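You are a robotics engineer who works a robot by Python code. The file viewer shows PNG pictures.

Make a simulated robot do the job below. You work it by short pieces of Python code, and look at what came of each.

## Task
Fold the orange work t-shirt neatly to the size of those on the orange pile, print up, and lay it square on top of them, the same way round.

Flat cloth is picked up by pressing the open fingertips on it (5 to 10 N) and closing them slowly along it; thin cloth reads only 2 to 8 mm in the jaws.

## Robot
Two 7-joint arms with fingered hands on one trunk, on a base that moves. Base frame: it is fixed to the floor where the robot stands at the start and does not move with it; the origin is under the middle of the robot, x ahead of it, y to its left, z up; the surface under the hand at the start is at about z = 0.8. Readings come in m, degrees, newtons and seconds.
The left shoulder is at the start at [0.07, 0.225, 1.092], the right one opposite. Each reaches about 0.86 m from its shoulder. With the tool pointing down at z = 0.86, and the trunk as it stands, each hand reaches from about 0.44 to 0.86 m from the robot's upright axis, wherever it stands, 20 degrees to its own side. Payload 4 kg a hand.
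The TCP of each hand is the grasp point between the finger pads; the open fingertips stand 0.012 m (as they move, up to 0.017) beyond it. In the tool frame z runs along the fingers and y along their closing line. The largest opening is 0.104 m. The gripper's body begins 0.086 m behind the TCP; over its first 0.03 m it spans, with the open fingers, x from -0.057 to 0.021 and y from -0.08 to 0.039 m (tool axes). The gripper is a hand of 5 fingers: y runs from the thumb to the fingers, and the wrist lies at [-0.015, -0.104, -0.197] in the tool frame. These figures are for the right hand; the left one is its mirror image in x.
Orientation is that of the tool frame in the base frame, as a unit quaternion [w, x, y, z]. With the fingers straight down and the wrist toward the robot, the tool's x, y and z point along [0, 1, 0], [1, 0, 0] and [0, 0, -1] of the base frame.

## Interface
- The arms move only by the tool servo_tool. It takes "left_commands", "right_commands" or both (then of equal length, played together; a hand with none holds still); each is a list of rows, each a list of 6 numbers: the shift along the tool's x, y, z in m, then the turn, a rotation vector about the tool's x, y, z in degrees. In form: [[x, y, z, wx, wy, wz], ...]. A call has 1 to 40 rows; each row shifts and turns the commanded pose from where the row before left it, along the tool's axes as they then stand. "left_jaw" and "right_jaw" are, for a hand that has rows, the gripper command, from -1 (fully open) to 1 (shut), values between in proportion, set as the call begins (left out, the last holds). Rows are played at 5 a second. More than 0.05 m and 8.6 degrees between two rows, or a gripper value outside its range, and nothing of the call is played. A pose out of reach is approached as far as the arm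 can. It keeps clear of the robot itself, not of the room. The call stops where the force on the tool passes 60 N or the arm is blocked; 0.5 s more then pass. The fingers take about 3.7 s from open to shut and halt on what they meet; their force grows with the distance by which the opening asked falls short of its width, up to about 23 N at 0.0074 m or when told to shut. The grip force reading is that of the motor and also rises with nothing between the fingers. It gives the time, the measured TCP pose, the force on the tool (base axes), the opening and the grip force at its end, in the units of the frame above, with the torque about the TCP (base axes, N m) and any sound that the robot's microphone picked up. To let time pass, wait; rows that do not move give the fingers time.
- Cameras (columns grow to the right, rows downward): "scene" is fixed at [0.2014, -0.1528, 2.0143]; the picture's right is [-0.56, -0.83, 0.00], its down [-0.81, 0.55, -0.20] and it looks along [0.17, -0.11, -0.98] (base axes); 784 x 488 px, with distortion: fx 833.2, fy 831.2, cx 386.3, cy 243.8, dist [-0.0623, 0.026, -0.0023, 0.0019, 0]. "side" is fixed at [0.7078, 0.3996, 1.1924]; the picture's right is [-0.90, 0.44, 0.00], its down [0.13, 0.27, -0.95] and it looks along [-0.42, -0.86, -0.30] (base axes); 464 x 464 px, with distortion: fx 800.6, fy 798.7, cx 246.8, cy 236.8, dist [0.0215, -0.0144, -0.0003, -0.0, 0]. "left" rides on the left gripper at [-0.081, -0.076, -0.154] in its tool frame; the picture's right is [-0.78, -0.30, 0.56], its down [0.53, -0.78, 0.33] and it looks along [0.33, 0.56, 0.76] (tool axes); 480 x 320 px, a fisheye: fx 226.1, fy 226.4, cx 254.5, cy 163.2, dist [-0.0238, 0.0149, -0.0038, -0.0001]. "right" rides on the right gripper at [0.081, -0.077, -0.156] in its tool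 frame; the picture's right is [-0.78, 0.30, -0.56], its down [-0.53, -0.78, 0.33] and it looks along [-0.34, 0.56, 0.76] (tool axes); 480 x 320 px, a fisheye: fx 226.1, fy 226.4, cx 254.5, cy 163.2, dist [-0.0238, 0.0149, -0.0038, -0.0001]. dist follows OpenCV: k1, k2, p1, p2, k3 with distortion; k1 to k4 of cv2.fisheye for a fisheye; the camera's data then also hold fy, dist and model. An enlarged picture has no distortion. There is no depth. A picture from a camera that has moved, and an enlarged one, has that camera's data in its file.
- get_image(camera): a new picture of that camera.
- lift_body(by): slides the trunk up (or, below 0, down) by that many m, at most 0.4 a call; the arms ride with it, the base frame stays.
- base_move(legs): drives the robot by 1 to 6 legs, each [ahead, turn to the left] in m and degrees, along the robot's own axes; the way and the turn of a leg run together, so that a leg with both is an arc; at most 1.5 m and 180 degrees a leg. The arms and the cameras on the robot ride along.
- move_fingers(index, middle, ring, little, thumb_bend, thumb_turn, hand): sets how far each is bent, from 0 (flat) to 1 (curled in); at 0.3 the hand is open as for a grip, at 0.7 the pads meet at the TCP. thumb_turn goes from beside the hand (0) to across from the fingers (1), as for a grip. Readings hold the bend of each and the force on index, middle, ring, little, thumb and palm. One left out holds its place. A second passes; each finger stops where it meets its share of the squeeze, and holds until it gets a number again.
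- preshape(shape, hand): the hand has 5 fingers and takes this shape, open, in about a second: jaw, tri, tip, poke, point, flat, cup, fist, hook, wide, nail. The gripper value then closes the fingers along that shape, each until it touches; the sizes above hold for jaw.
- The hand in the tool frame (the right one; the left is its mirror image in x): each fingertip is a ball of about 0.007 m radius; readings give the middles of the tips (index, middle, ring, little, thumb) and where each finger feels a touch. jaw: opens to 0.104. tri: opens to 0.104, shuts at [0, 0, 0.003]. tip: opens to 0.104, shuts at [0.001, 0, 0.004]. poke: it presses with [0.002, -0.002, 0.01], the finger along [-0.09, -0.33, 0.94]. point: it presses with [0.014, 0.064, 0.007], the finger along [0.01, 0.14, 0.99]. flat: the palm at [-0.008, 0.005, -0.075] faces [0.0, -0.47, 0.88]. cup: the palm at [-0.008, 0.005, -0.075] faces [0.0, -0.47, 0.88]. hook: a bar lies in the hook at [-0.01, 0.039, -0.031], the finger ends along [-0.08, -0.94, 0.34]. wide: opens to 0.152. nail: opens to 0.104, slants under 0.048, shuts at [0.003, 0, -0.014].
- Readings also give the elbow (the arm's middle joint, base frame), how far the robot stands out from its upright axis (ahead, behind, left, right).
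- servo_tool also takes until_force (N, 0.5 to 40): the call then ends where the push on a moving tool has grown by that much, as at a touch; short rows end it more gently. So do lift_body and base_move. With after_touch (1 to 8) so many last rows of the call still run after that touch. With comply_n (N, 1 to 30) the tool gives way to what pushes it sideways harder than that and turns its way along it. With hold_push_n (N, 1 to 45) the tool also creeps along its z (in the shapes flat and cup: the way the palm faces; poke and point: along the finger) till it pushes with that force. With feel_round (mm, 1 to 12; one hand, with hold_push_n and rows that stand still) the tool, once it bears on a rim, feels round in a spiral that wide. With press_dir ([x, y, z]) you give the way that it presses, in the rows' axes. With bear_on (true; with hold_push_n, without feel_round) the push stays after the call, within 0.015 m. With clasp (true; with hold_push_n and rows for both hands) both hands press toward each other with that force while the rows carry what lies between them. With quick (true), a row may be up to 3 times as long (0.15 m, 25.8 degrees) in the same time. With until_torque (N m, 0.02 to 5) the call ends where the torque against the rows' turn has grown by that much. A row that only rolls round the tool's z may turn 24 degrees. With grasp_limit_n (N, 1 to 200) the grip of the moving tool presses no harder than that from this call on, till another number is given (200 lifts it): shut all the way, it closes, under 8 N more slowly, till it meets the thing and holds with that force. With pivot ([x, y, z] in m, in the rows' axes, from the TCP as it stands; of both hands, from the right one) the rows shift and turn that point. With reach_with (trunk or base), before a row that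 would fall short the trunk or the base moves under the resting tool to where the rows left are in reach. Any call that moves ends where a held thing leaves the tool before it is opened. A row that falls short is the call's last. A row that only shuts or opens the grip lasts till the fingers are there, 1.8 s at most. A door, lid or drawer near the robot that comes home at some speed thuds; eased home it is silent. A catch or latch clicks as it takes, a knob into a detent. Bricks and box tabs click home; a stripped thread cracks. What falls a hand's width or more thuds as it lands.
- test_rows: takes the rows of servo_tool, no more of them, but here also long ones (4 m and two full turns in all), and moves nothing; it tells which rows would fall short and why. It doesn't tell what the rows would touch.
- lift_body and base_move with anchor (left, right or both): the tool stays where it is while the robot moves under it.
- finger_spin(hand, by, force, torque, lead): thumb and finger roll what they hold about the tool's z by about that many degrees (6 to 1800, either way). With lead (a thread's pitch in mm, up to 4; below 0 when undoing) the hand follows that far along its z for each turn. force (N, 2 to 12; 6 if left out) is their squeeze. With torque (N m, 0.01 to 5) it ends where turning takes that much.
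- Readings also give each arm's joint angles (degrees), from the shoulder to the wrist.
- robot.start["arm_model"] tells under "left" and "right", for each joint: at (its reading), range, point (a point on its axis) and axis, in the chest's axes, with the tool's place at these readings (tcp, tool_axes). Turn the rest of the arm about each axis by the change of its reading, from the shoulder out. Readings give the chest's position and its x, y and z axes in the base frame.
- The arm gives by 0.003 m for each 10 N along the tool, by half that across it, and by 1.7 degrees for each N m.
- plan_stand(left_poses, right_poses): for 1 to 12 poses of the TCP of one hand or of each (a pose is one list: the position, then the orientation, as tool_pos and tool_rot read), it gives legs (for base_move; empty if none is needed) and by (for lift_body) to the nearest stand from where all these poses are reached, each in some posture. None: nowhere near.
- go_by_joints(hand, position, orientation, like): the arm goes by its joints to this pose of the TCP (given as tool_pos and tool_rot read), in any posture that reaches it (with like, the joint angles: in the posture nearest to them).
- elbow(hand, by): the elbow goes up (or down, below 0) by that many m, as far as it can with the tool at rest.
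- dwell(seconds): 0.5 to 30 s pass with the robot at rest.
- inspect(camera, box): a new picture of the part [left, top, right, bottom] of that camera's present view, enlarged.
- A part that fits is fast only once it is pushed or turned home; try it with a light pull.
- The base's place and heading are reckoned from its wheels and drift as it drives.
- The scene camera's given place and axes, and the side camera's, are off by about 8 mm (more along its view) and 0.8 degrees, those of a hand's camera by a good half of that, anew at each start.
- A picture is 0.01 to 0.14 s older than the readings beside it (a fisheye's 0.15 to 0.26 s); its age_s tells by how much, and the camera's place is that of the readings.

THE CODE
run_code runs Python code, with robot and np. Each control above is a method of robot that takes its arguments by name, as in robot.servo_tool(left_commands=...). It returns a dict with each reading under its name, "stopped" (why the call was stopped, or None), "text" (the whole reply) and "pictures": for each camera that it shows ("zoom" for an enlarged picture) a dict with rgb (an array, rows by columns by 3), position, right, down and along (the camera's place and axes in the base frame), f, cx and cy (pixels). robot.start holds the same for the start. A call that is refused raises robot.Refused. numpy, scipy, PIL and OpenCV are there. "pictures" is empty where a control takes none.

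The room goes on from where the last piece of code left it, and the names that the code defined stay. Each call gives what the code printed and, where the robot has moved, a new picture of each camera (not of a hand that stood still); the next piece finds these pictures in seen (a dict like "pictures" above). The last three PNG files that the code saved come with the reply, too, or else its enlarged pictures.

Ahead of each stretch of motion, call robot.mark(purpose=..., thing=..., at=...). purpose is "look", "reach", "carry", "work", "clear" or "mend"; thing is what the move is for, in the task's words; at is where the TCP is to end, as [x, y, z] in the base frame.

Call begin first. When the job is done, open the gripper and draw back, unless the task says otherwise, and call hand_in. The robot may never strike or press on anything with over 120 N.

Request:
begin()

```text
The code runs in /workdir/runs/start0.
time_s: 0.0
left_tool_pos: [0.6102, -0.025, 1.0364]
left_tool_rot: [0.0, 0.707, 0.707, 0.0]
left_ft_force: [0.0, 0.0, 0.0]
left_moment: [0.0, 0.0, 0.0]
left_grip_width: 0.1037
left_finger_force: 0.1
left_shape: jaw
left_bend: [0.3, 0.3, 0.3, 0.3, 0.3, 0.97]
left_finger forces: [0.0, 0.1, 0.0, 0.1, 0.0, 0.0]
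left_fingertips: [[-0.006, 0.0578, 0.0032], [0.0107, 0.0596, 0.0038], [0.028, 0.0603, 0.0001], [0.0436, 0.057, -0.0192], [0.0013, -0.0586, 0.0023]]
left_joint angles: [93.2, 8.8, -68.5, 80.3, 54.2, -97.5, 62.7]
left_elbow: [0.398, 0.257, 1.117]
right_tool_pos: [0.377, -0.434, 1.1087]
right_tool_rot: [-0.002, 0.708, 0.706, 0.001]
right_ft_force: [0.0, 0.0, 0.0]
right_moment: [0.0, 0.0, 0.0]
right_grip_width: 0.1037
right_finger_force: 0.1
right_shape: jaw
right_bend: [0.3, 0.3, 0.3, 0.3, 0.3, 0.97]
right_finger forces: [0.0, 0.1, 0.0, 0.1, 0.0, 0.1]
right_fingertips: [[0.0064, 0.0575, 0.0023], [-0.0111, 0.0592, 0.004], [-0.0283, 0.059, -0.0006], [-0.0422, 0.0575, -0.0184], [-0.0003, -0.059, 0.0026]]
right_joint angles: [40.5, 120.6, -16.5, 116.6, 114.0, -66.9, 16.3]
right_elbow: [-0.021, -0.512, 1.228]
trunk travel left (down, up): [-0.587, 0.353]
robot x, y, heading: [-0.002, -0.001, -0.2]
stands out: [0.69, 0.27, 0.33, 0.59]
chest position: [0.0002, -0.0002, 1.0915]
chest axes: [[1.0, 0.0, -0.0001], [0.0, 1.0, 0.0002], [0.0001, -0.0002, 1.0]]
at 0 s; pictures: scene, right, left, side
```

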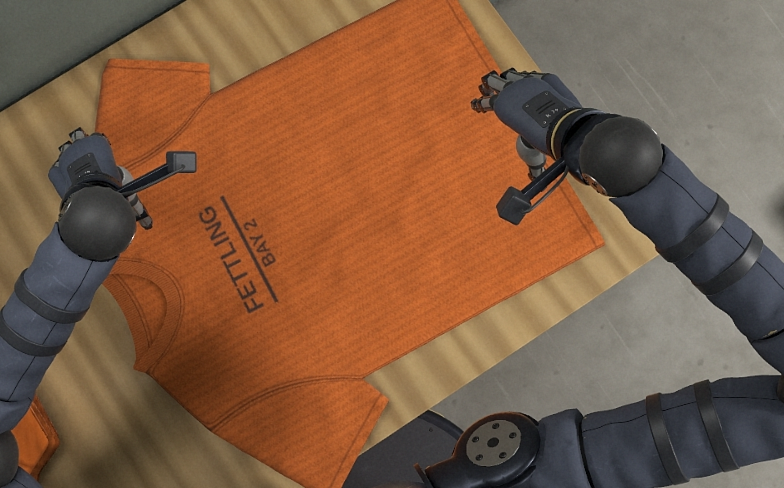

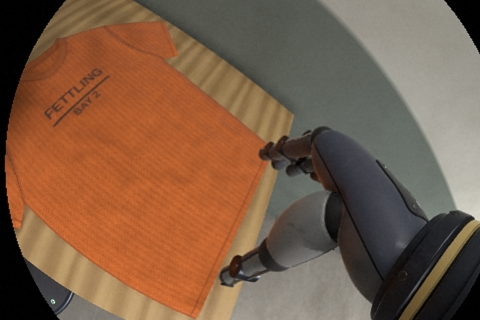

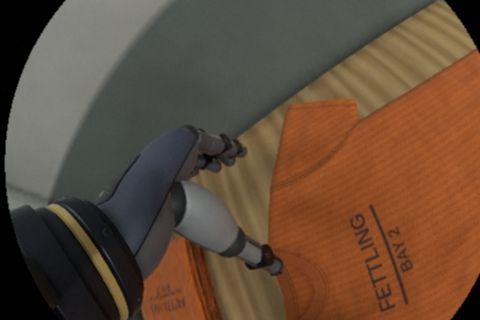

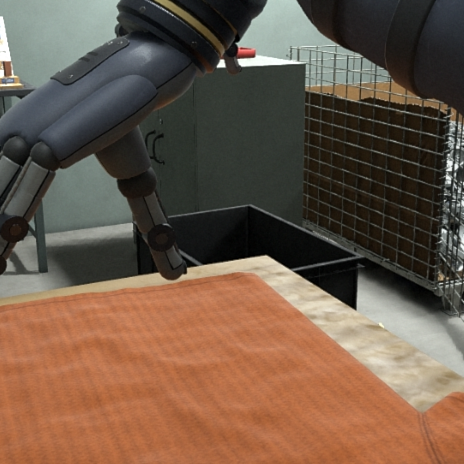

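```python
import cv2, json
from PIL import Image
print(robot.start.keys())
for k,v in robot.start['pictures'].items():
    print(k, {a:(b if a!='rgb' else b.shape) for a,b in v.items()})
print(robot.start['arm_model'])
print(robot.start['text'])
```

```text
dict_keys(['stopped', 'text', 'time_s', 'left_tool_pos', 'left_tool_rot', 'left_ft_force', 'left_moment', 'left_grip_width', 'left_finger_force', 'left_shape', 'left_bend', 'left_finger forces', 'left_fingertips', 'left_joint angles', 'left_elbow', 'right_tool_pos', 'right_tool_rot', 'right_ft_force', 'right_moment', 'right_grip_width', 'right_finger_force', 'right_shape', 'right_bend', 'right_finger forces', 'right_fingertips', 'right_joint angles', 'right_elbow', 'trunk travel left (down, up)', 'robot x, y, heading', 'stands out', 'chest position', 'chest axes', 'pictures', 'arm_model'])
scene {'position': array([ 0.2014, -0.1528,  2.0143]), 'right': array([-0.5565, -0.8308,  0.    ]), 'down': array([-0.8139,  0.5452, -0.201 ]), 'along': array([ 0.167 , -0.1118, -0.9796]), 'f': 833.2, 'cx': 386.3, 'cy': 243.8, 'fy': 831.2, 'dist': array([-0.0623,  0.026 , -0.0023,  0.0019,  0.    ]), 'model': 'radial', 'age_s': 0.043, 'rgb': (488, 784, 3)}
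right {'position': array([ 0.2998, -0.3549,  1.2648]), 'right': array([ 0.2948, -0.7798,  0.5523]), 'down': array([-0.7789, -0.5309, -0.3339]), 'along': array([ 0.5535, -0.3318, -0.7639]), 'f': 226.1, 'cx': 254.5, 'cy': 163.2, 'fy': 226.4, 'dist': array([-0.0238,  0.0149, -0.0038, -0.0001]), 'model': 'fisheye', 'age_s': 0.202, 'rgb': (320, 480, 3)}
left {'position': array([ 0.5345, -0.1057,  1.1908]), 'right': array([-0.2959, -0.776 , -0.5571]), 'down': array([-0.7772,  0.5347, -0.3318]), 'along': array([ 0.5553,  0.3348, -0.7613]), 'f': 226.1, 'cx': 254.5, 'cy': 163.2, 'fy': 226.4, 'dist': array([-0.0238,  0.0149, -0.0038, -0.0001]), 'model': 'fisheye', 'age_s': 0.215, 'rgb': (320, 480, 3)}
side {'position': array([0.7078, 0.3996, 1.1924]), 'right': array([-0.8964,  0.4432,  0.    ]), 'down': array([ 0.1323,  0.2677, -0.9544]), 'along': array([-0.423 , -0.8555, -0.2986]), 'f': 800.6, 'cx': 246.8, 'cy': 236.8, 'fy': 798.7, 'dist': array([ 0.0215, -0.0144, -0.0003, -0.    ,  0.    ]), 'model': 'radial', 'age_s': 0.028, 'rgb': (464, 464, 3)}
{'left': {'at': [93.17, 8.81, -68.53, 80.34, 54.21, -97.45, 62.71], 'range': [[-66.0, 170.0], [-23.0, 147.0], [-147.0, 147.0], [2.0, 144.0], [-164.0, 164.0], [-115.0, 115.0], [-172.0, 172.0]], 'point': [[0.0698, 0.1552, 0.0], [0.0698, 0.2252, 0.0], [0.1675, 0.2403, 0.0055], [0.3979, 0.2573, 0.0256], [0.4453, 0.176, 0.0629], [0.5055, -0.0096, 0.1424], [0.5386, -0.0096, 0.0985]], 'axis': [[0.0, -1.0, 0.0002], [-0.0555, 0.0002, 0.9985], [-0.9867, -0.1531, -0.0548], [0.1076, -0.3618, -0.926], [-0.2858, 0.8809, -0.3774], [-0.7095, -0.4592, -0.5346], [-0.6017, -0.0003, 0.7988]], 'slides': [False, False, False, False, False, False, False], 'tcp': [0.6099, -0.0246, -0.0549], 'tool_axes': [[-0.0008, 1.0, -0.0002], [1.0, 0.0008, -0.0002], [-0.0002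, -0.0002, -1.0]]}, 'right': {'at': [40.51, 120.58, -16.51, 116.56, 113.97, -66.92, 16.34], 'range': [[-66.0, 170.0], [-23.0, 147.0], [-147.0, 147.0], [2.0, 144.0], [-164.0, 164.0], [-115.0, 115.0], [-172.0, 172.0]], 'point': [[0.0698, -0.1548, 0.0001], [0.0698, -0.2248, 0.0001], [0.0371, -0.31, 0.0384], [-0.0215, -0.5118, 0.1365], [0.074, -0.5031, 0.169], [0.2725, -0.4492, 0.2149], [0.3056, -0.4491, 0.1709]], 'axis': [[0.0, -1.0, 0.0002], [-0.7602, -0.0001, -0.6497], [-0.3306, -0.8608, 0.3869], [-0.3202, 0.488, 0.812], [0.9419, 0.2557, 0.2178], [0.2227, -0.9608, 0.1649], [0.6006, 0.0019, -0.7996]], 'slides': [False, False, False, False, False, False, False], 'tcp': [0.3767, -0.4336, 0.0175], 'tool_axes': [[0.0024, 1.0, 0.0042], [1.0, -0.0024, -0.0016], [-0.0015, 0.0042, -1.0]]}}
time_s: 0.0
left_tool_pos: [0.6102, -0.025, 1.0364]
left_tool_rot: [0.0, 0.707, 0.707, 0.0]
left_ft_force: [0.0, 0.0, 0.0]
left_moment: [0.0, 0.0, 0.0]
left_grip_width: 0.1037
left_finger_force: 0.1
left_shape: jaw
left_bend: [0.3, 0.3, 0.3, 0.3, 0.3, 0.97]
left_finger forces: [0.0, 0.1, 0.0, 0.1, 0.0, 0.0]
left_fingertips: [[-0.006, 0.0578, 0.0032], [0.0107, 0.0596, 0.0038], [0.028, 0.0603, 0.0001], [0.0436, 0.057, -0.0192], [0.0013, -0.0586, 0.0023]]
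left_joint angles: [93.2, 8.8, -68.5, 80.3, 54.2, -97.5, 62.7]
left_elbow: [0.398, 0.257, 1.117]
right_tool_pos: [0.377, -0.434, 1.1087]
right_tool_rot: [-0.002, 0.708, 0.706, 0.001]
right_ft_force: [0.0, 0.0, 0.0]
right_moment: [0.0, 0.0, 0.0]
right_grip_width: 0.1037
right_finger_force: 0.1
right_shape: jaw
right_bend: [0.3, 0.3, 0.3, 0.3, 0.3, 0.97]
right_finger forces: [0.0, 0.1, 0.0, 0.1, 0.0, 0.1]
right_fingertips: [[0.0064, 0.0575, 0.0023], [-0.0111, 0.0592, 0.004], [-0.0283, 0.059, -0.0006], [-0.0422, 0.0575, -0.0184], [-0.0003, -0.059, 0.0026]]
right_joint angles: [40.5, 120.6, -16.5, 116.6, 114.0, -66.9, 16.3]
right_elbow: [-0.021, -0.512, 1.228]
trunk travel left (down, up): [-0.587, 0.353]
robot x, y, heading: [-0.002, -0.001, -0.2]
stands out: [0.69, 0.27, 0.33, 0.59]
chest position: [0.0002, -0.0002, 1.0915]
chest axes: [[1.0, 0.0, -0.0001], [0.0, 1.0, 0.0002], [0.0001, -0.0002, 1.0]]
at 0 s; pictures: none, as the robot has not moved
```

```python
def proj(cam, P):
    P=np.asarray(P,float); sh=P.shape[:-1]; P=P.reshape(-1,3)
    d=P-cam['position']
    X=d@cam['right']; Y=d@cam['down']; Z=d@cam['along']
    f=cam['f']; fy=cam.get('fy',f); D=cam.get('dist',None); m=cam.get('model',None)
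    if m=='fisheye':
        r=np.hypot(X,Y); th=np.arctan2(r,Z)
        td=th*(1+D[0]*th**2+D[1]*th**4+D[2]*th**6+D[3]*th**8)
        s=td/np.maximum(r,1e-9); x=X*s;y=Y*s
        bad=th>1.45
    else:
        x=X/Z;y=Y/Z; bad=Z<=0
        if D is not None and len(D)==5:
            r2=x*x+y*y; bad|=r2>1.0
            k=1+D[0]*r2+D[1]*r2**2+D[4]*r2**3
            x,y=x*k+2*D[2]*x*y+D[3]*(r2+2*x*x), y*k+D[2]*(r2+2*y*y)+2*D[3]*x*y
    u=f*x+cam['cx']; v=fy*y+cam['cy']
    u[bad]=-1e4; v[bad]=-1e4
    return np.stack([u,v],-1).reshape(sh+(2,))
def ray(cam,uv):
    uv=np.asarray(uv,float).reshape(-1,1,2)
    f=cam['f']; fy=cam.get('fy',f); D=cam.get('dist',None); m=cam.get('model',None)
    K=np.array([[f,0,cam['cx']],[0,fy,cam['cy']],[0,0,1]])
    if m=='fisheye':
        p=(uv.reshape(-1,2)-[cam['cx'],cam['cy']])/[f,fy]
        td=np.linalg.norm(p,axis=1); th=td.copy()
        for _ in range(30):
            th=td/(1+D[0]*th**2+D[1]*th**4+D[2]*th**6+D[3]*th**8)
        dd=np.c_[p/np.maximum(td,1e-9)[:,None]*np.sin(th)[:,None],np.cos(th)]
    else:
        p=cv2.undistortPoints(uv,K,np.array(D,float) if D is not None else None).reshape(-1,2)
        dd=np.c_[p,np.ones(len(p))]
    R=np.array([cam['right'],cam['down'],cam['along']])
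    d=dd@R
    return d/np.linalg.norm(d,axis=1)[:,None]
def bp(cam,uv,z=0.8):
    d=ray(cam,uv); t=(z-cam['position'][2])/d[:,2]
    return cam['position']+d*t[:,None]
def ortho(cam,z=0.8,xr=(0.0,1.1),yr=(-0.7,0.7),res=0.00125,grid=0.1,name=None):
    xs=np.arange(xr[1],xr[0],-res); ys=np.arange(yr[1],yr[0],-res)
    X,Y=np.meshgrid(xs,ys,indexing='ij')
    uv=proj(cam,np.stack([X,Y,np.full_like(X,z)],-1)).astype(np.float32)
    im=cv2.remap(np.ascontiguousarray(cam['rgb']),uv[...,0],uv[...,1],cv2.INTER_CUBIC)
    if grid:
        ov=im.copy()
        for x in np.arange(np.ceil(xr[0]/grid)*grid,xr[1],grid):
            r=int(round((xr[1]-x)/res)); cv2.line(ov,(0,r),(im.shape[1],r),(0,255,255),1)
        for y in np.arange(np.ceil(yr[0]/grid)*grid,yr[1],grid):
            c=int(round((yr[1]-y)/res)); cv2.line(ov,(c,0),(c,im.shape[0]),(0,255,255),1)
        im=cv2.addWeighted(im,0.7,ov,0.3,0)
        for x in np.arange(np.ceil(xr[0]/grid)*grid,xr[1],grid):
            r=int(round((xr[1]-x)/res)); cv2.putText(im,'%.2f'%x,(2,r-2),0,0.4,(255,255,255),1)
        for y in np.arange(np.ceil(yr[0]/grid)*grid,yr[1],grid):
            c=int(round((yr[1]-y)/res)); cv2.putText(im,'%.2f'%y,(c+2,12),0,0.4,(255,255,255),1)
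    if name: Image.fromarray(im).save(name)
    return im
P0=robot.start['pictures']
for k in ['scene','left','right']:
    ortho(P0[k],name='o_%s.png'%k)
```

```text
at 0 s; pictures: o_scene.png, o_left.png, o_right.png
```

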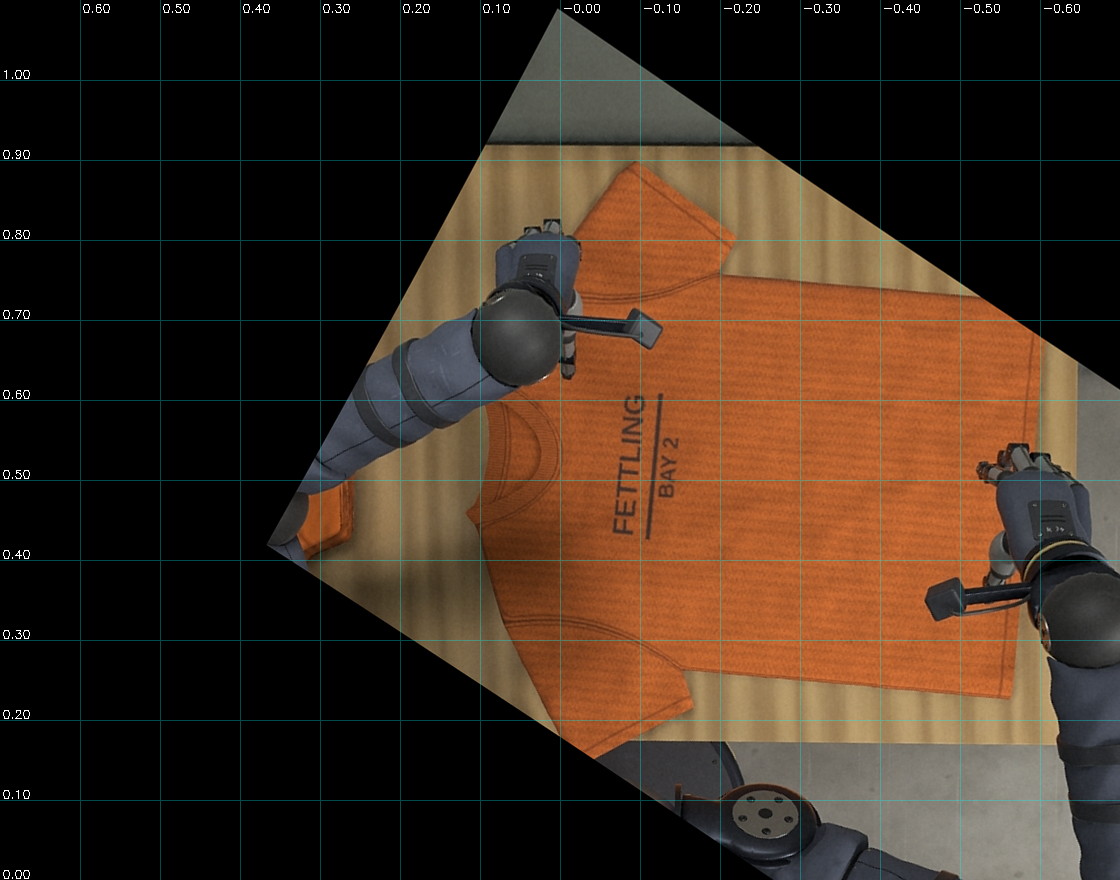

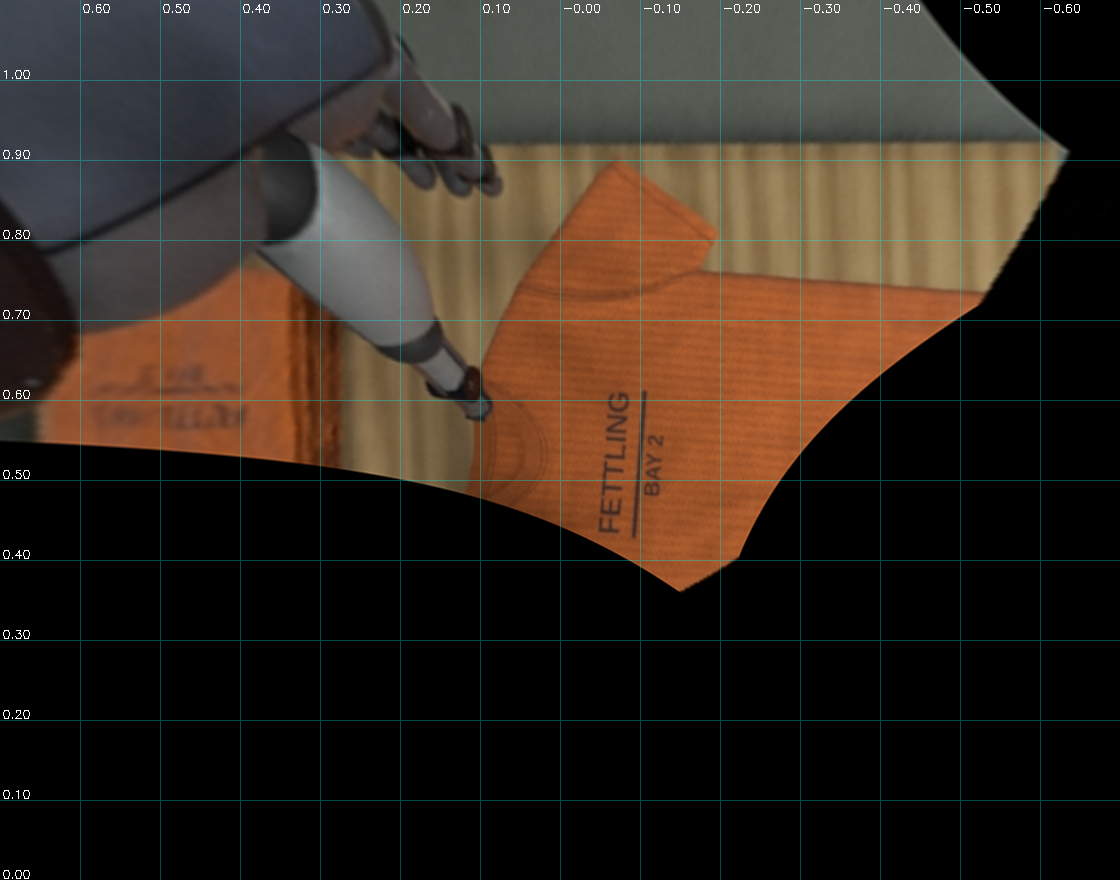

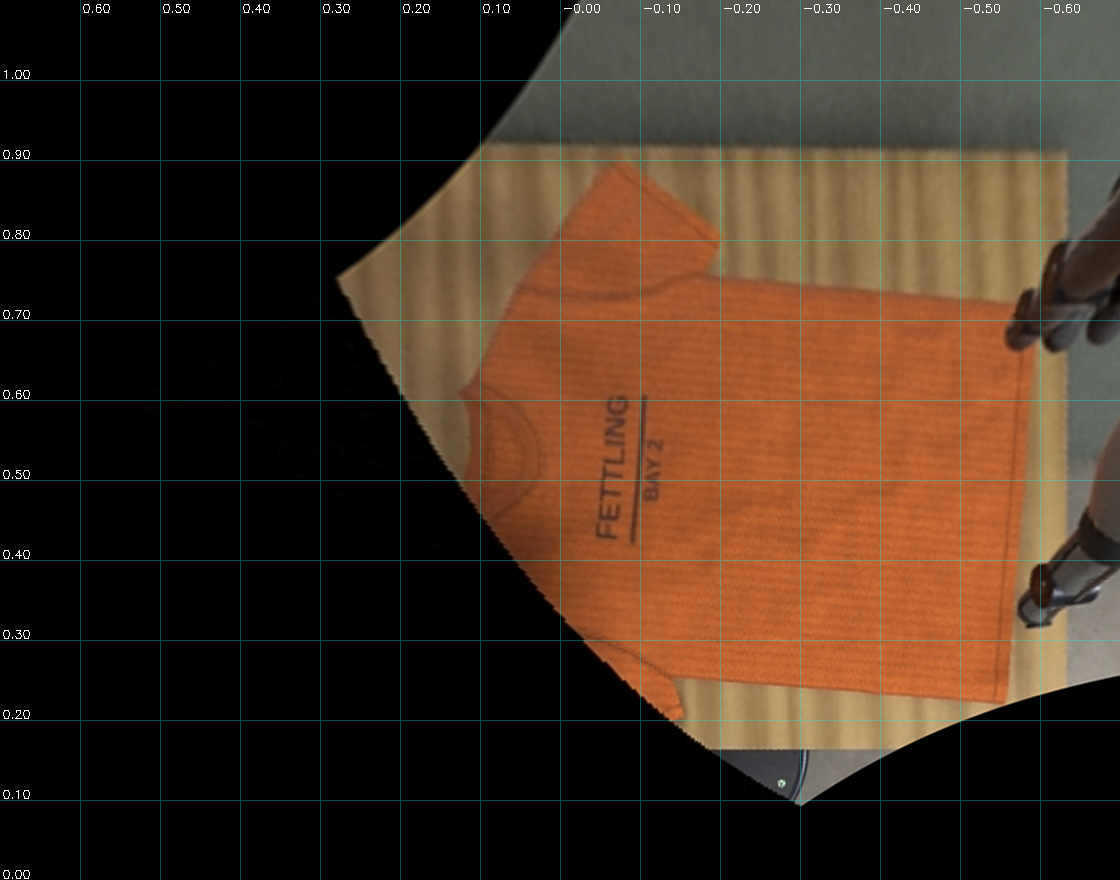

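```python
r=robot.inspect(camera='left',box=[110,200,270,320]); ZL=r['pictures']['zoom']; print({a:(b if a!='rgb' else b.shape) for a,b in ZL.items()})
Image.fromarray(ZL['rgb']).save('z1.png')
r=robot.inspect(camera='scene',box=[0,368,160,488]); ZS=r['pictures']['zoom']; print({a:(b if a!='rgb' else b.shape) for a,b in ZS.items()})
Image.fromarray(ZS['rgb']).save('z2.png')
r=robot.inspect(camera='right',box=[0,0,200,150]); ZR=r['pictures']['zoom']; print({a:(b if a!='rgb' else b.shape) for a,b in ZR.items()})
Image.fromarray(ZR['rgb']).save('z3.png')
```

```text
{'position': array([ 0.5345, -0.1057,  1.1908]), 'right': array([-0.2959, -0.776 , -0.5571]), 'down': array([-0.7772,  0.5347, -0.3318]), 'along': array([ 0.5553,  0.3348, -0.7613]), 'f': 461.7, 'cx': 441.3, 'cy': -37.4, 'age_s': 0.215, 'rgb': (480, 480, 3)}
{'position': array([ 0.2014, -0.1528,  2.0143]), 'right': array([-0.5565, -0.8308,  0.    ]), 'down': array([-0.8139,  0.5452, -0.201 ]), 'along': array([ 0.167 , -0.1118, -0.9796]), 'f': 3259.9, 'cx': 1598.4, 'cy': -491.8, 'age_s': 0.043, 'rgb': (488, 784, 3)}
{'position': array([ 0.2998, -0.3549,  1.2648]), 'right': array([ 0.2948, -0.7798,  0.5523]), 'down': array([-0.7789, -0.5309, -0.3339]), 'along': array([ 0.5535, -0.3318, -0.7639]), 'f': 230.2, 'cx': 493.5, 'cy': 493.5, 'age_s': 0.202, 'rgb': (480, 480, 3)}
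at 0 s; pictures: z1.png, z2.png, z3.png
```

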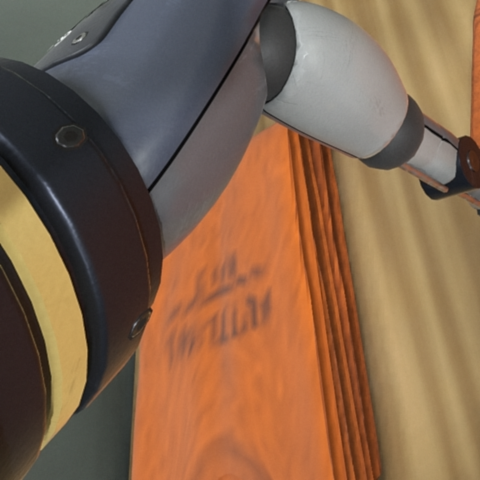

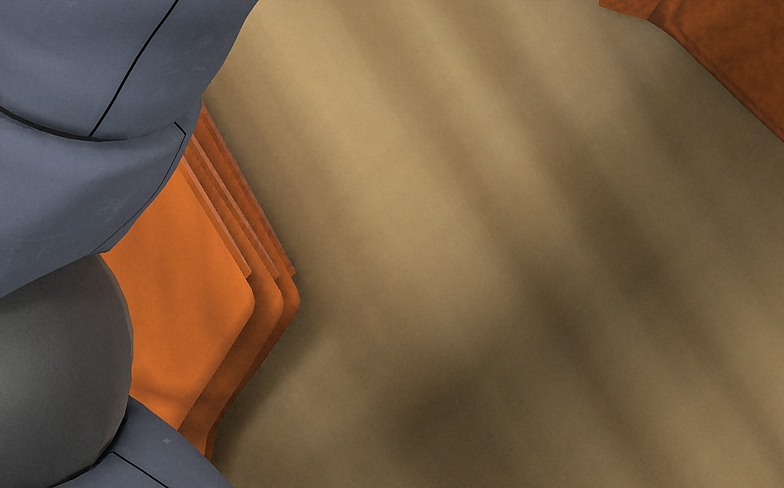

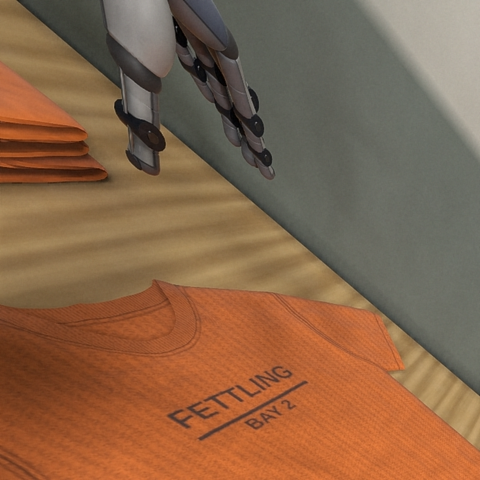

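```python
Z=[]
for cam,box in [('left',[100,220,260,320]),('left',[140,260,240,320]),('right',[0,30,90,130]),('right',[0,90,60,240])]:
    r=robot.inspect(camera=cam,box=box); z=r['pictures']['zoom']; Z.append(z); print(cam,box,z['f'],z['cx'],z['cy'],z['rgb'].shape)
Image.fromarray(np.vstack([np.hstack([Z[0]['rgb'],Z[1]['rgb']]),np.hstack([Z[2]['rgb'],Z[3]['rgb']])])).save('z1.png')
a=ortho(ZL,z=0.84,xr=(0.2,0.95),yr=(0.1,0.8),res=0.001,name='o1.png')
a=ortho(ZR,z=0.8,xr=(0.1,1.0),yr=(-0.3,0.8),res=0.001,name='o2.png')
```

```text
left [100, 220, 260, 320] 440.7 466.7 -53.5 (480, 480, 3)
left [140, 260, 240, 320] 764.8 532.4 -299.7 (480, 480, 3)
right [0, 30, 90, 130] 244.8 524.8 524.8 (480, 480, 3)
right [0, 90, 60, 240] 111.9 239.8 239.8 (480, 480, 3)
at 0 s; pictures: z1.png, o1.png, o2.png
```

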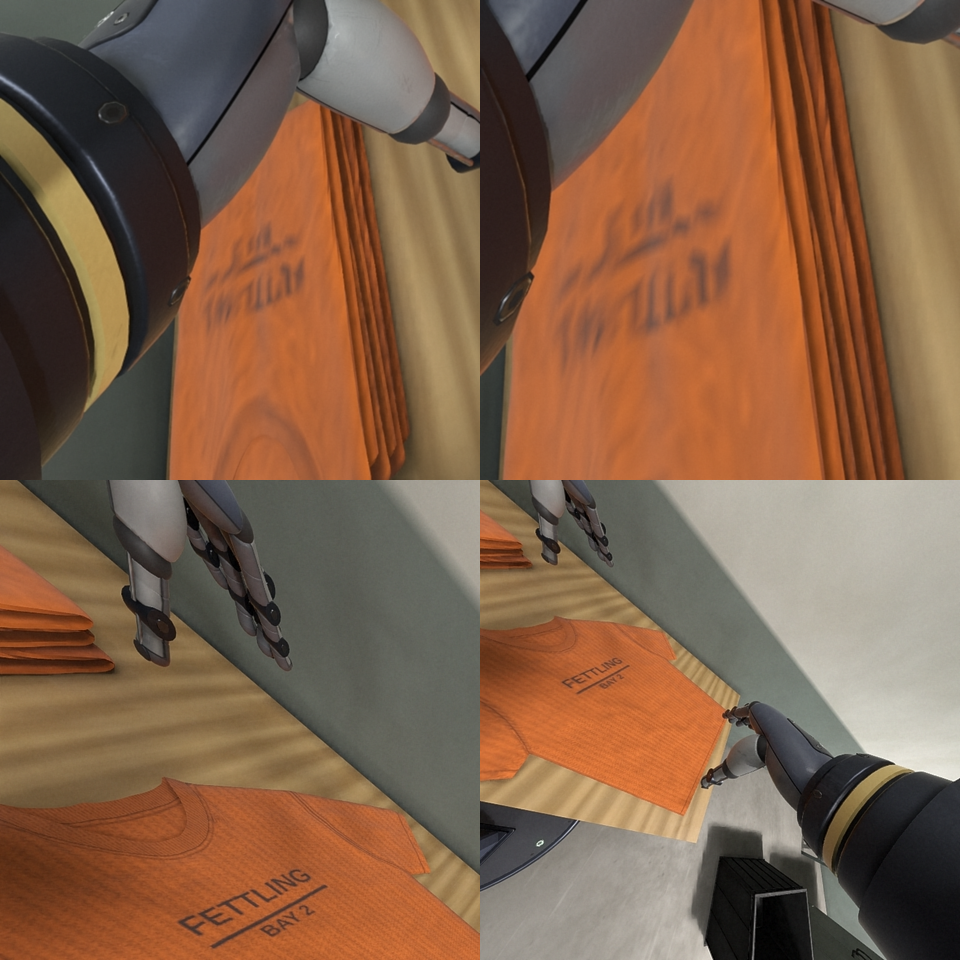

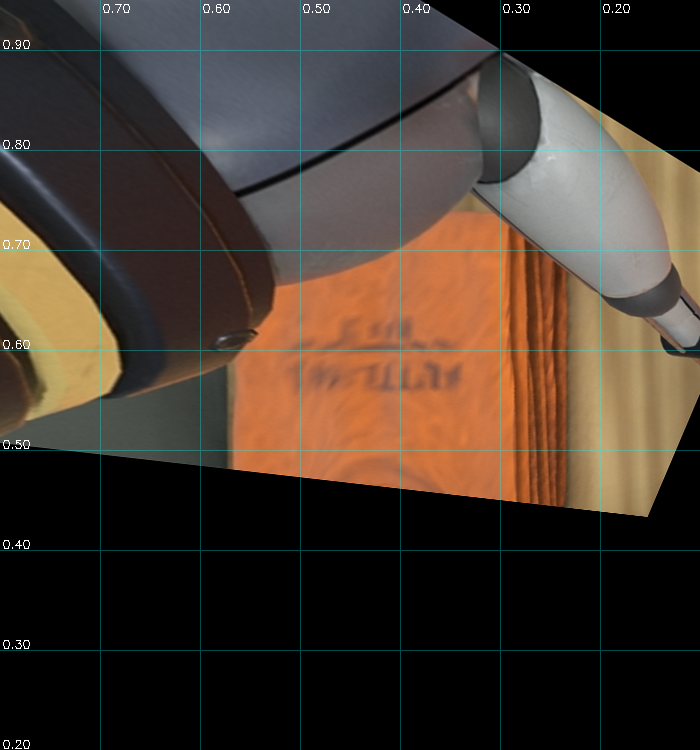

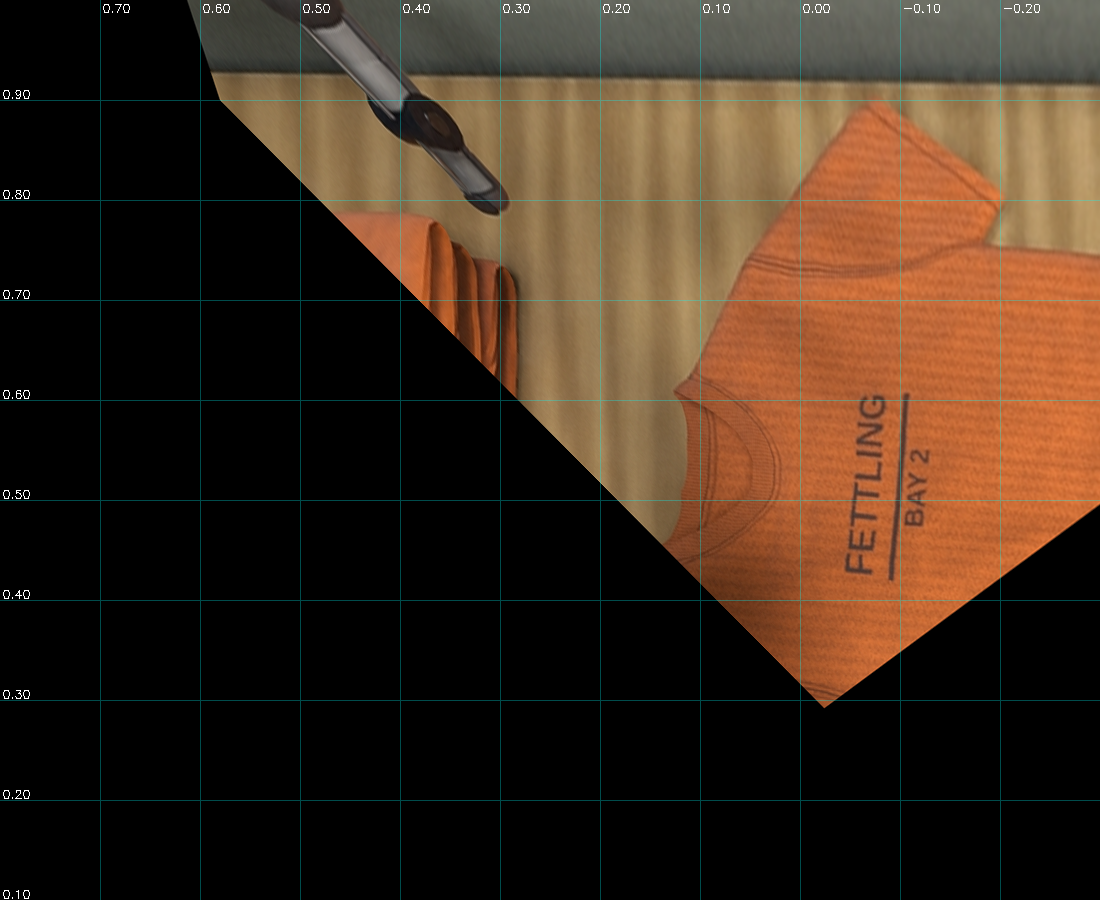

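```python
import time, os
print(os.cpu_count())
def zoom(cam,box,name=None):
    z=robot.inspect(camera=cam,box=[int(b) for b in box])['pictures']['zoom']
    if name: Image.fromarray(z['rgb']).save(name)
    return z
def tile(ims,name,cols=2,scale=1):
    h=max(i.shape[0] for i in ims); w=max(i.shape[1] for i in ims)
    rows=(len(ims)+cols-1)//cols
    T=np.zeros((rows*h,cols*w,3),np.uint8)
    for k,i in enumerate(ims): T[k//cols*h:k//cols*h+i.shape[0],k%cols*w:k%cols*w+i.shape[1]]=i
    if scale!=1: T=cv2.resize(T,None,fx=scale,fy=scale,interpolation=cv2.INTER_CUBIC)
    Image.fromarray(T).save(name)
ortho(Z[0],z=0.845,xr=(0.35,0.8),yr=(0.18,0.65),res=0.0005,grid=0.05,name='o1.png')
ortho(ZS,z=0.845,xr=(0.33,0.55),yr=(0.18,0.42),res=0.0003,grid=0.05,name='o2.png')
ortho(Z[2],z=0.845,xr=(0.55,0.8),yr=(0.15,0.45),res=0.0003,grid=0.05,name='o3.png')
```

```text
2
at 0 s; pictures: o1.png, o2.png, o3.png
```

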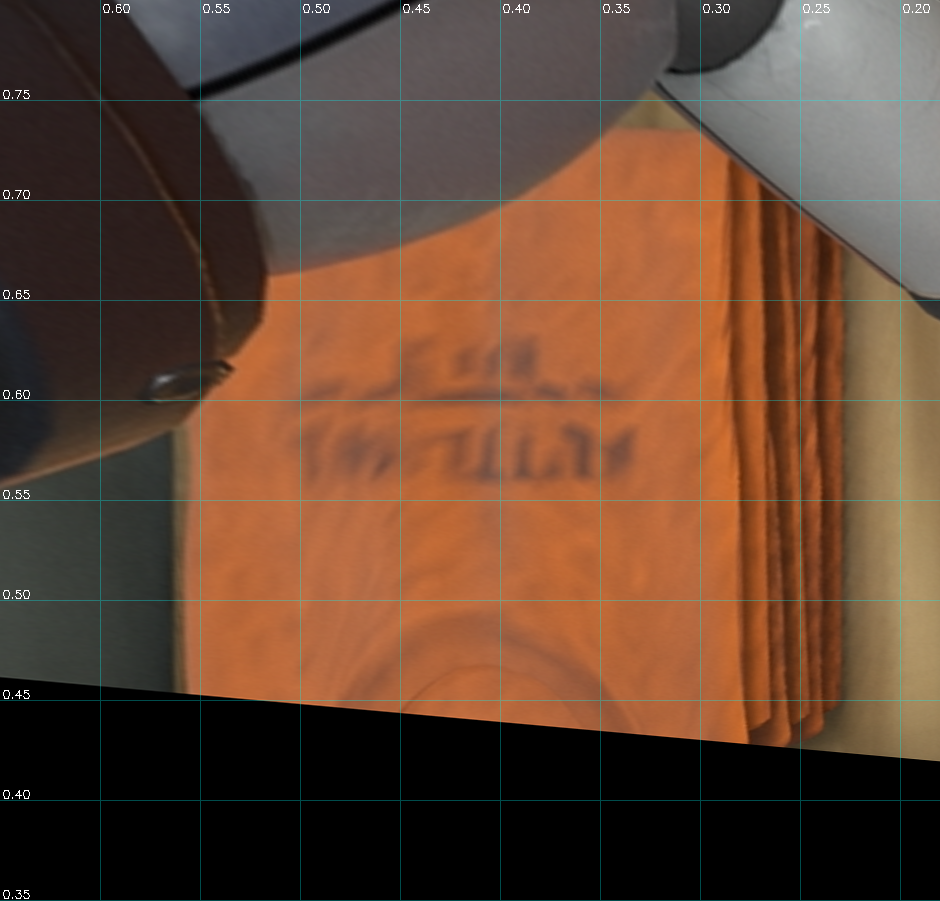

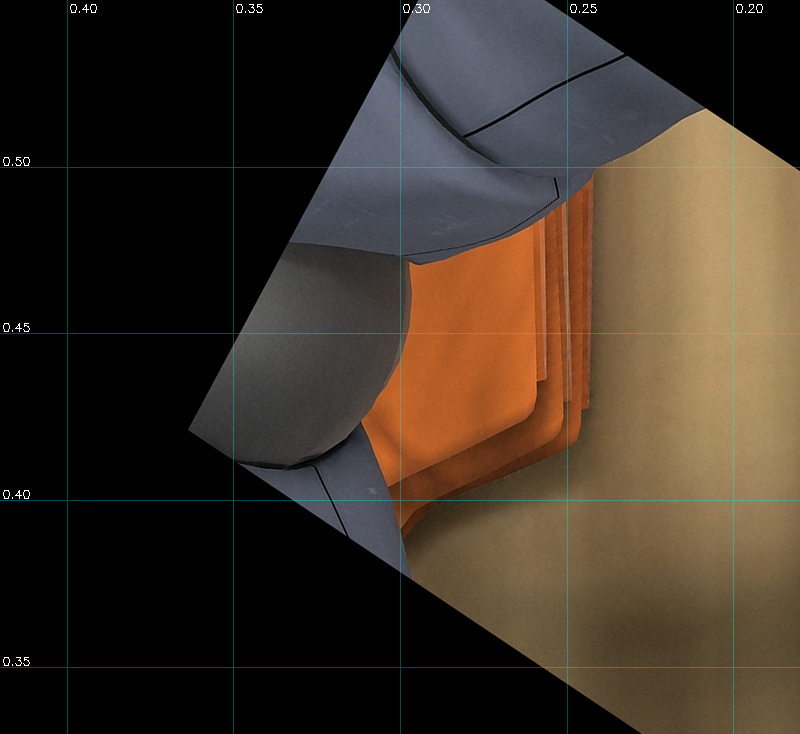

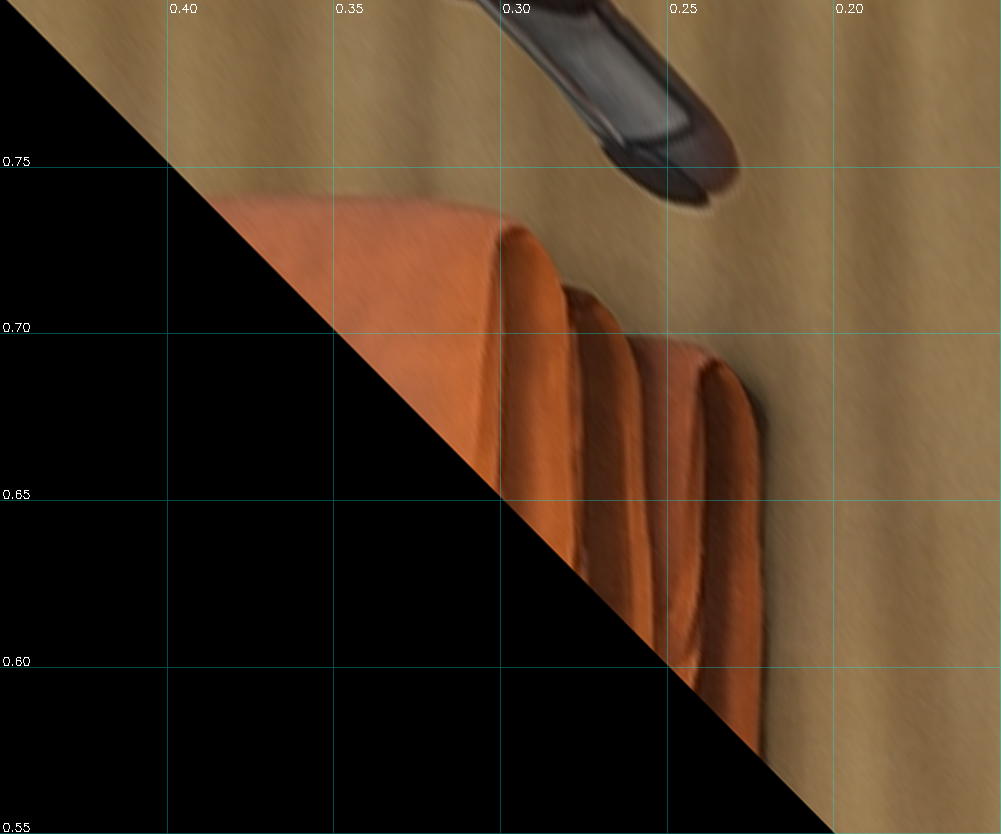

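```python
import shutil, importlib.util
print(shutil.which('gcc'), [m for m in ['numba','matplotlib','torch'] if importlib.util.find_spec(m)])
ZA=zoom('left',[260,80,440,320]); ZB=zoom('right',[20,10,200,180]); ZC=zoom('right',[100,120,300,320])
a=ortho(ZA,z=0.803,xr=(0.35,0.95),yr=(-0.3,0.2),res=0.001,grid=0.05)
b=ortho(ZB,z=0.803,xr=(0.35,0.95),yr=(-0.3,0.2),res=0.001,grid=0.05)
c=ortho(P0['scene'],z=0.803,xr=(0.35,0.95),yr=(-0.3,0.2),res=0.001,grid=0.05)
tile([a,b,c],'o1.png',cols=3)
a=ortho(ZC,z=0.803,xr=(0.1,0.95),yr=(-0.7,-0.1),res=0.001,grid=0.05)
b=ortho(P0['scene'],z=0.803,xr=(0.1,0.95),yr=(-0.7,-0.1),res=0.001,grid=0.05)
tile([a,b],'o2.png')
```

```text
None []
at 0 s; pictures: o1.png, o2.png
```

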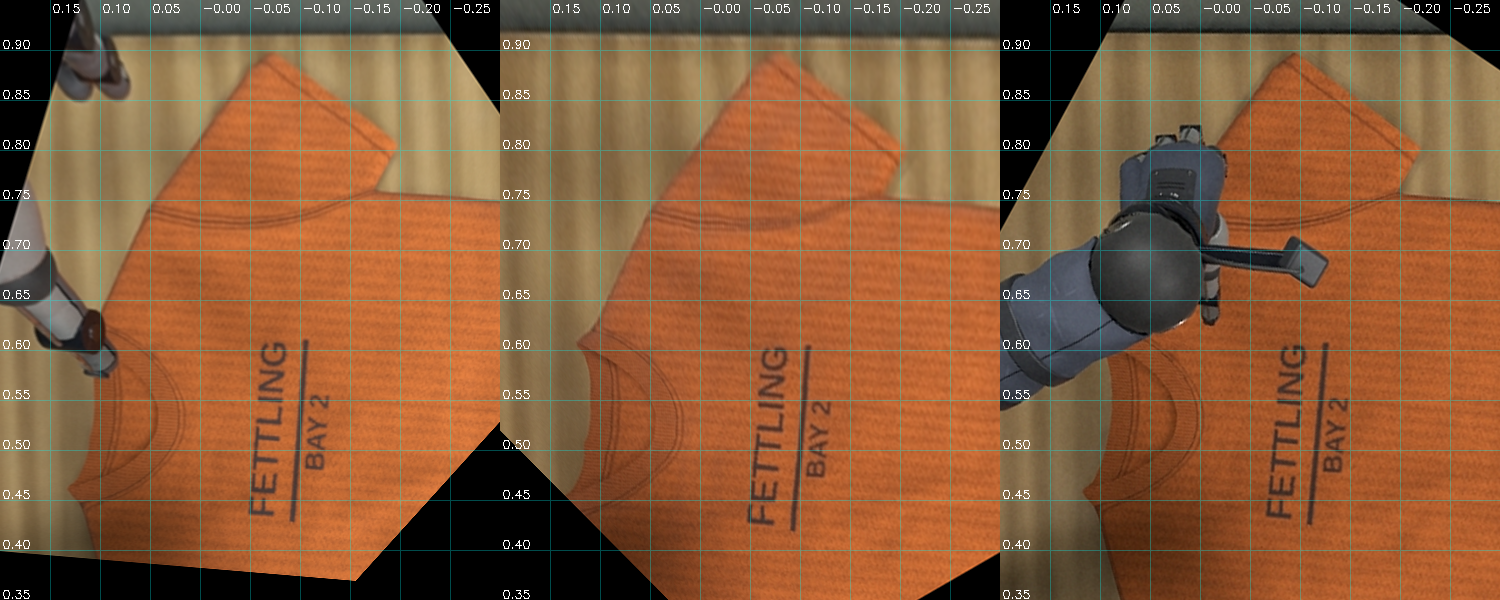

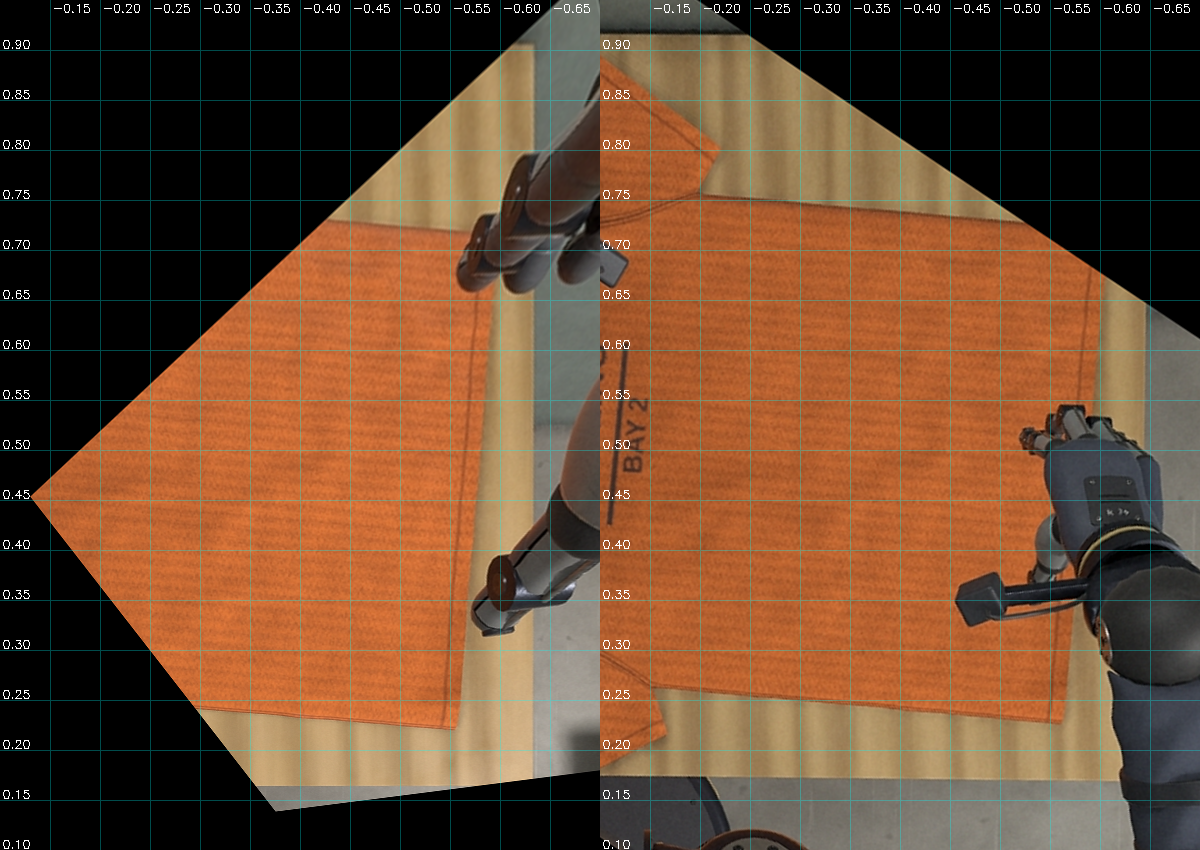

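```python
from scipy.spatial.transform import Rotation as Rot, Slerp
from scipy.optimize import least_squares
obs={'left':{'bf':(0.610,-0.106),'bn':(0.429,-0.092),'st':(0.896,-0.070),'sl':(0.797,-0.197),'ap':(0.759,-0.176),'cn':(0.461,0.132)},
'right':{'bf':(0.605,-0.109),'bn':(0.420,-0.093),'st':(0.894,-0.073),'sl':(0.792,-0.202),'ap':(0.753,-0.185),'hn':(0.221,-0.556)},
'scene':{'bf':(0.607,-0.126),'bn':(0.426,-0.109),'st':(0.896,-0.093),'sl':(0.795,-0.219),'ap':(0.756,-0.200),'cn':(0.459,0.117),'hn':(0.227,-0.562)}}
names=['bf','bn','st','sl','ap','cn','hn']; cams=['left','right','scene']
sig={'left':(0.003,0.3),'right':(0.003,0.3),'scene':(0.006,0.55)}
def res(p):
    out=[]; zt=p[-1]
    for i,c in enumerate(cams):
        dp=p[6*i:6*i+3]; dr=p[6*i+3:6*i+6]
        out+=list(dp/sig[c][0])+list(dr/np.radians(sig[c][1]))
        for n,xy in obs[c].items():
            d=np.array([*xy,0.803])-P0[c]['position']; d=Rot.from_rotvec(dr).apply(d); o=P0[c]['position']+dp
            q=o+d*(zt-o[2])/d[2]; k=names.index(n)
            out+=list((q[:2]-p[18+2*k:20+2*k])/0.0015)
    out.append((zt-0.803)/0.005)
    return out
p0=np.r_[np.zeros(18),np.ravel([obs['scene'][n] for n in names]),0.803]
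s=least_squares(res,p0); pb=s.x; print(s.cost, pb[-1])
for i,c in enumerate(cams): print(c,pb[6*i:6*i+3].round(4),np.degrees(pb[6*i+3:6*i+6]).round(2))
for k,n in enumerate(names): print(n,pb[18+2*k:20+2*k].round(4))
SC=(pb[12:15].copy(),pb[15:18].copy())
def fixscene(cam):
    c=dict(cam); R=Rot.from_rotvec(SC[1]); c['position']=cam['position']+SC[0]
    for k in ['right','down','along']: c[k]=R.apply(cam[k])
    return c
ortho(fixscene(P0['scene']),z=pb[-1],xr=(0.1,0.95),yr=(-0.7,0.4),res=0.0008,grid=0.05,name='o1.png')

AM=robot.start['arm_model']
def fk(h,q,pts=False):
    m=AM[h]; R=np.eye(3); t=np.zeros(3); PP=[];AA=[]
    for i in range(7):
        a=np.array(m['axis'][i]); a=a/np.linalg.norm(a); p=np.array(m['point'][i])
        PP.append(R@p+t); AA.append(R@a)
        Ri=Rot.from_rotvec(a*np.radians(q[i]-m['at'][i])).as_matrix()
        t=t+R@(p-Ri@p); R=R@Ri
    pos=R@np.array(m['tcp'])+t; Rt=R@np.array(m['tool_axes']).T
    return (pos,Rt,np.array(PP),np.array(AA)) if pts else (pos,Rt)
for h in AM:
    _,_,PP,AA=fk(h,AM[h]['at'],True); print(h,np.linalg.norm(np.diff(PP,axis=0),axis=1).round(3), np.linalg.norm(PP[3]-PP[1]),np.linalg.norm(PP[5]-PP[3]))
```

```text
9.829010576810608 0.8019987305446454
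left [-0.0031 -0.0025  0.0035] [-0.05  0.14 -0.2 ]
right [ 0.0032  0.0016 -0.0046] [-0.02 -0.19  0.02]
scene [-0.0004  0.0038  0.0058] [0.4  0.11 0.53]
bf [ 0.6069 -0.1093]
bn [ 0.4238 -0.094 ]
st [ 0.896  -0.0734]
sl [ 0.7951 -0.2014]
ap [ 0.7562 -0.1825]
cn [0.4562 0.1328]
hn [ 0.2273 -0.5519]
left [0.07  0.099 0.232 0.101 0.211 0.055] 0.3306590086478818 0.31057303488873594
right [0.07  0.099 0.232 0.101 0.211 0.055] 0.3306200992075346 0.31064661594808984
at 0 s; pictures: o1.png
```

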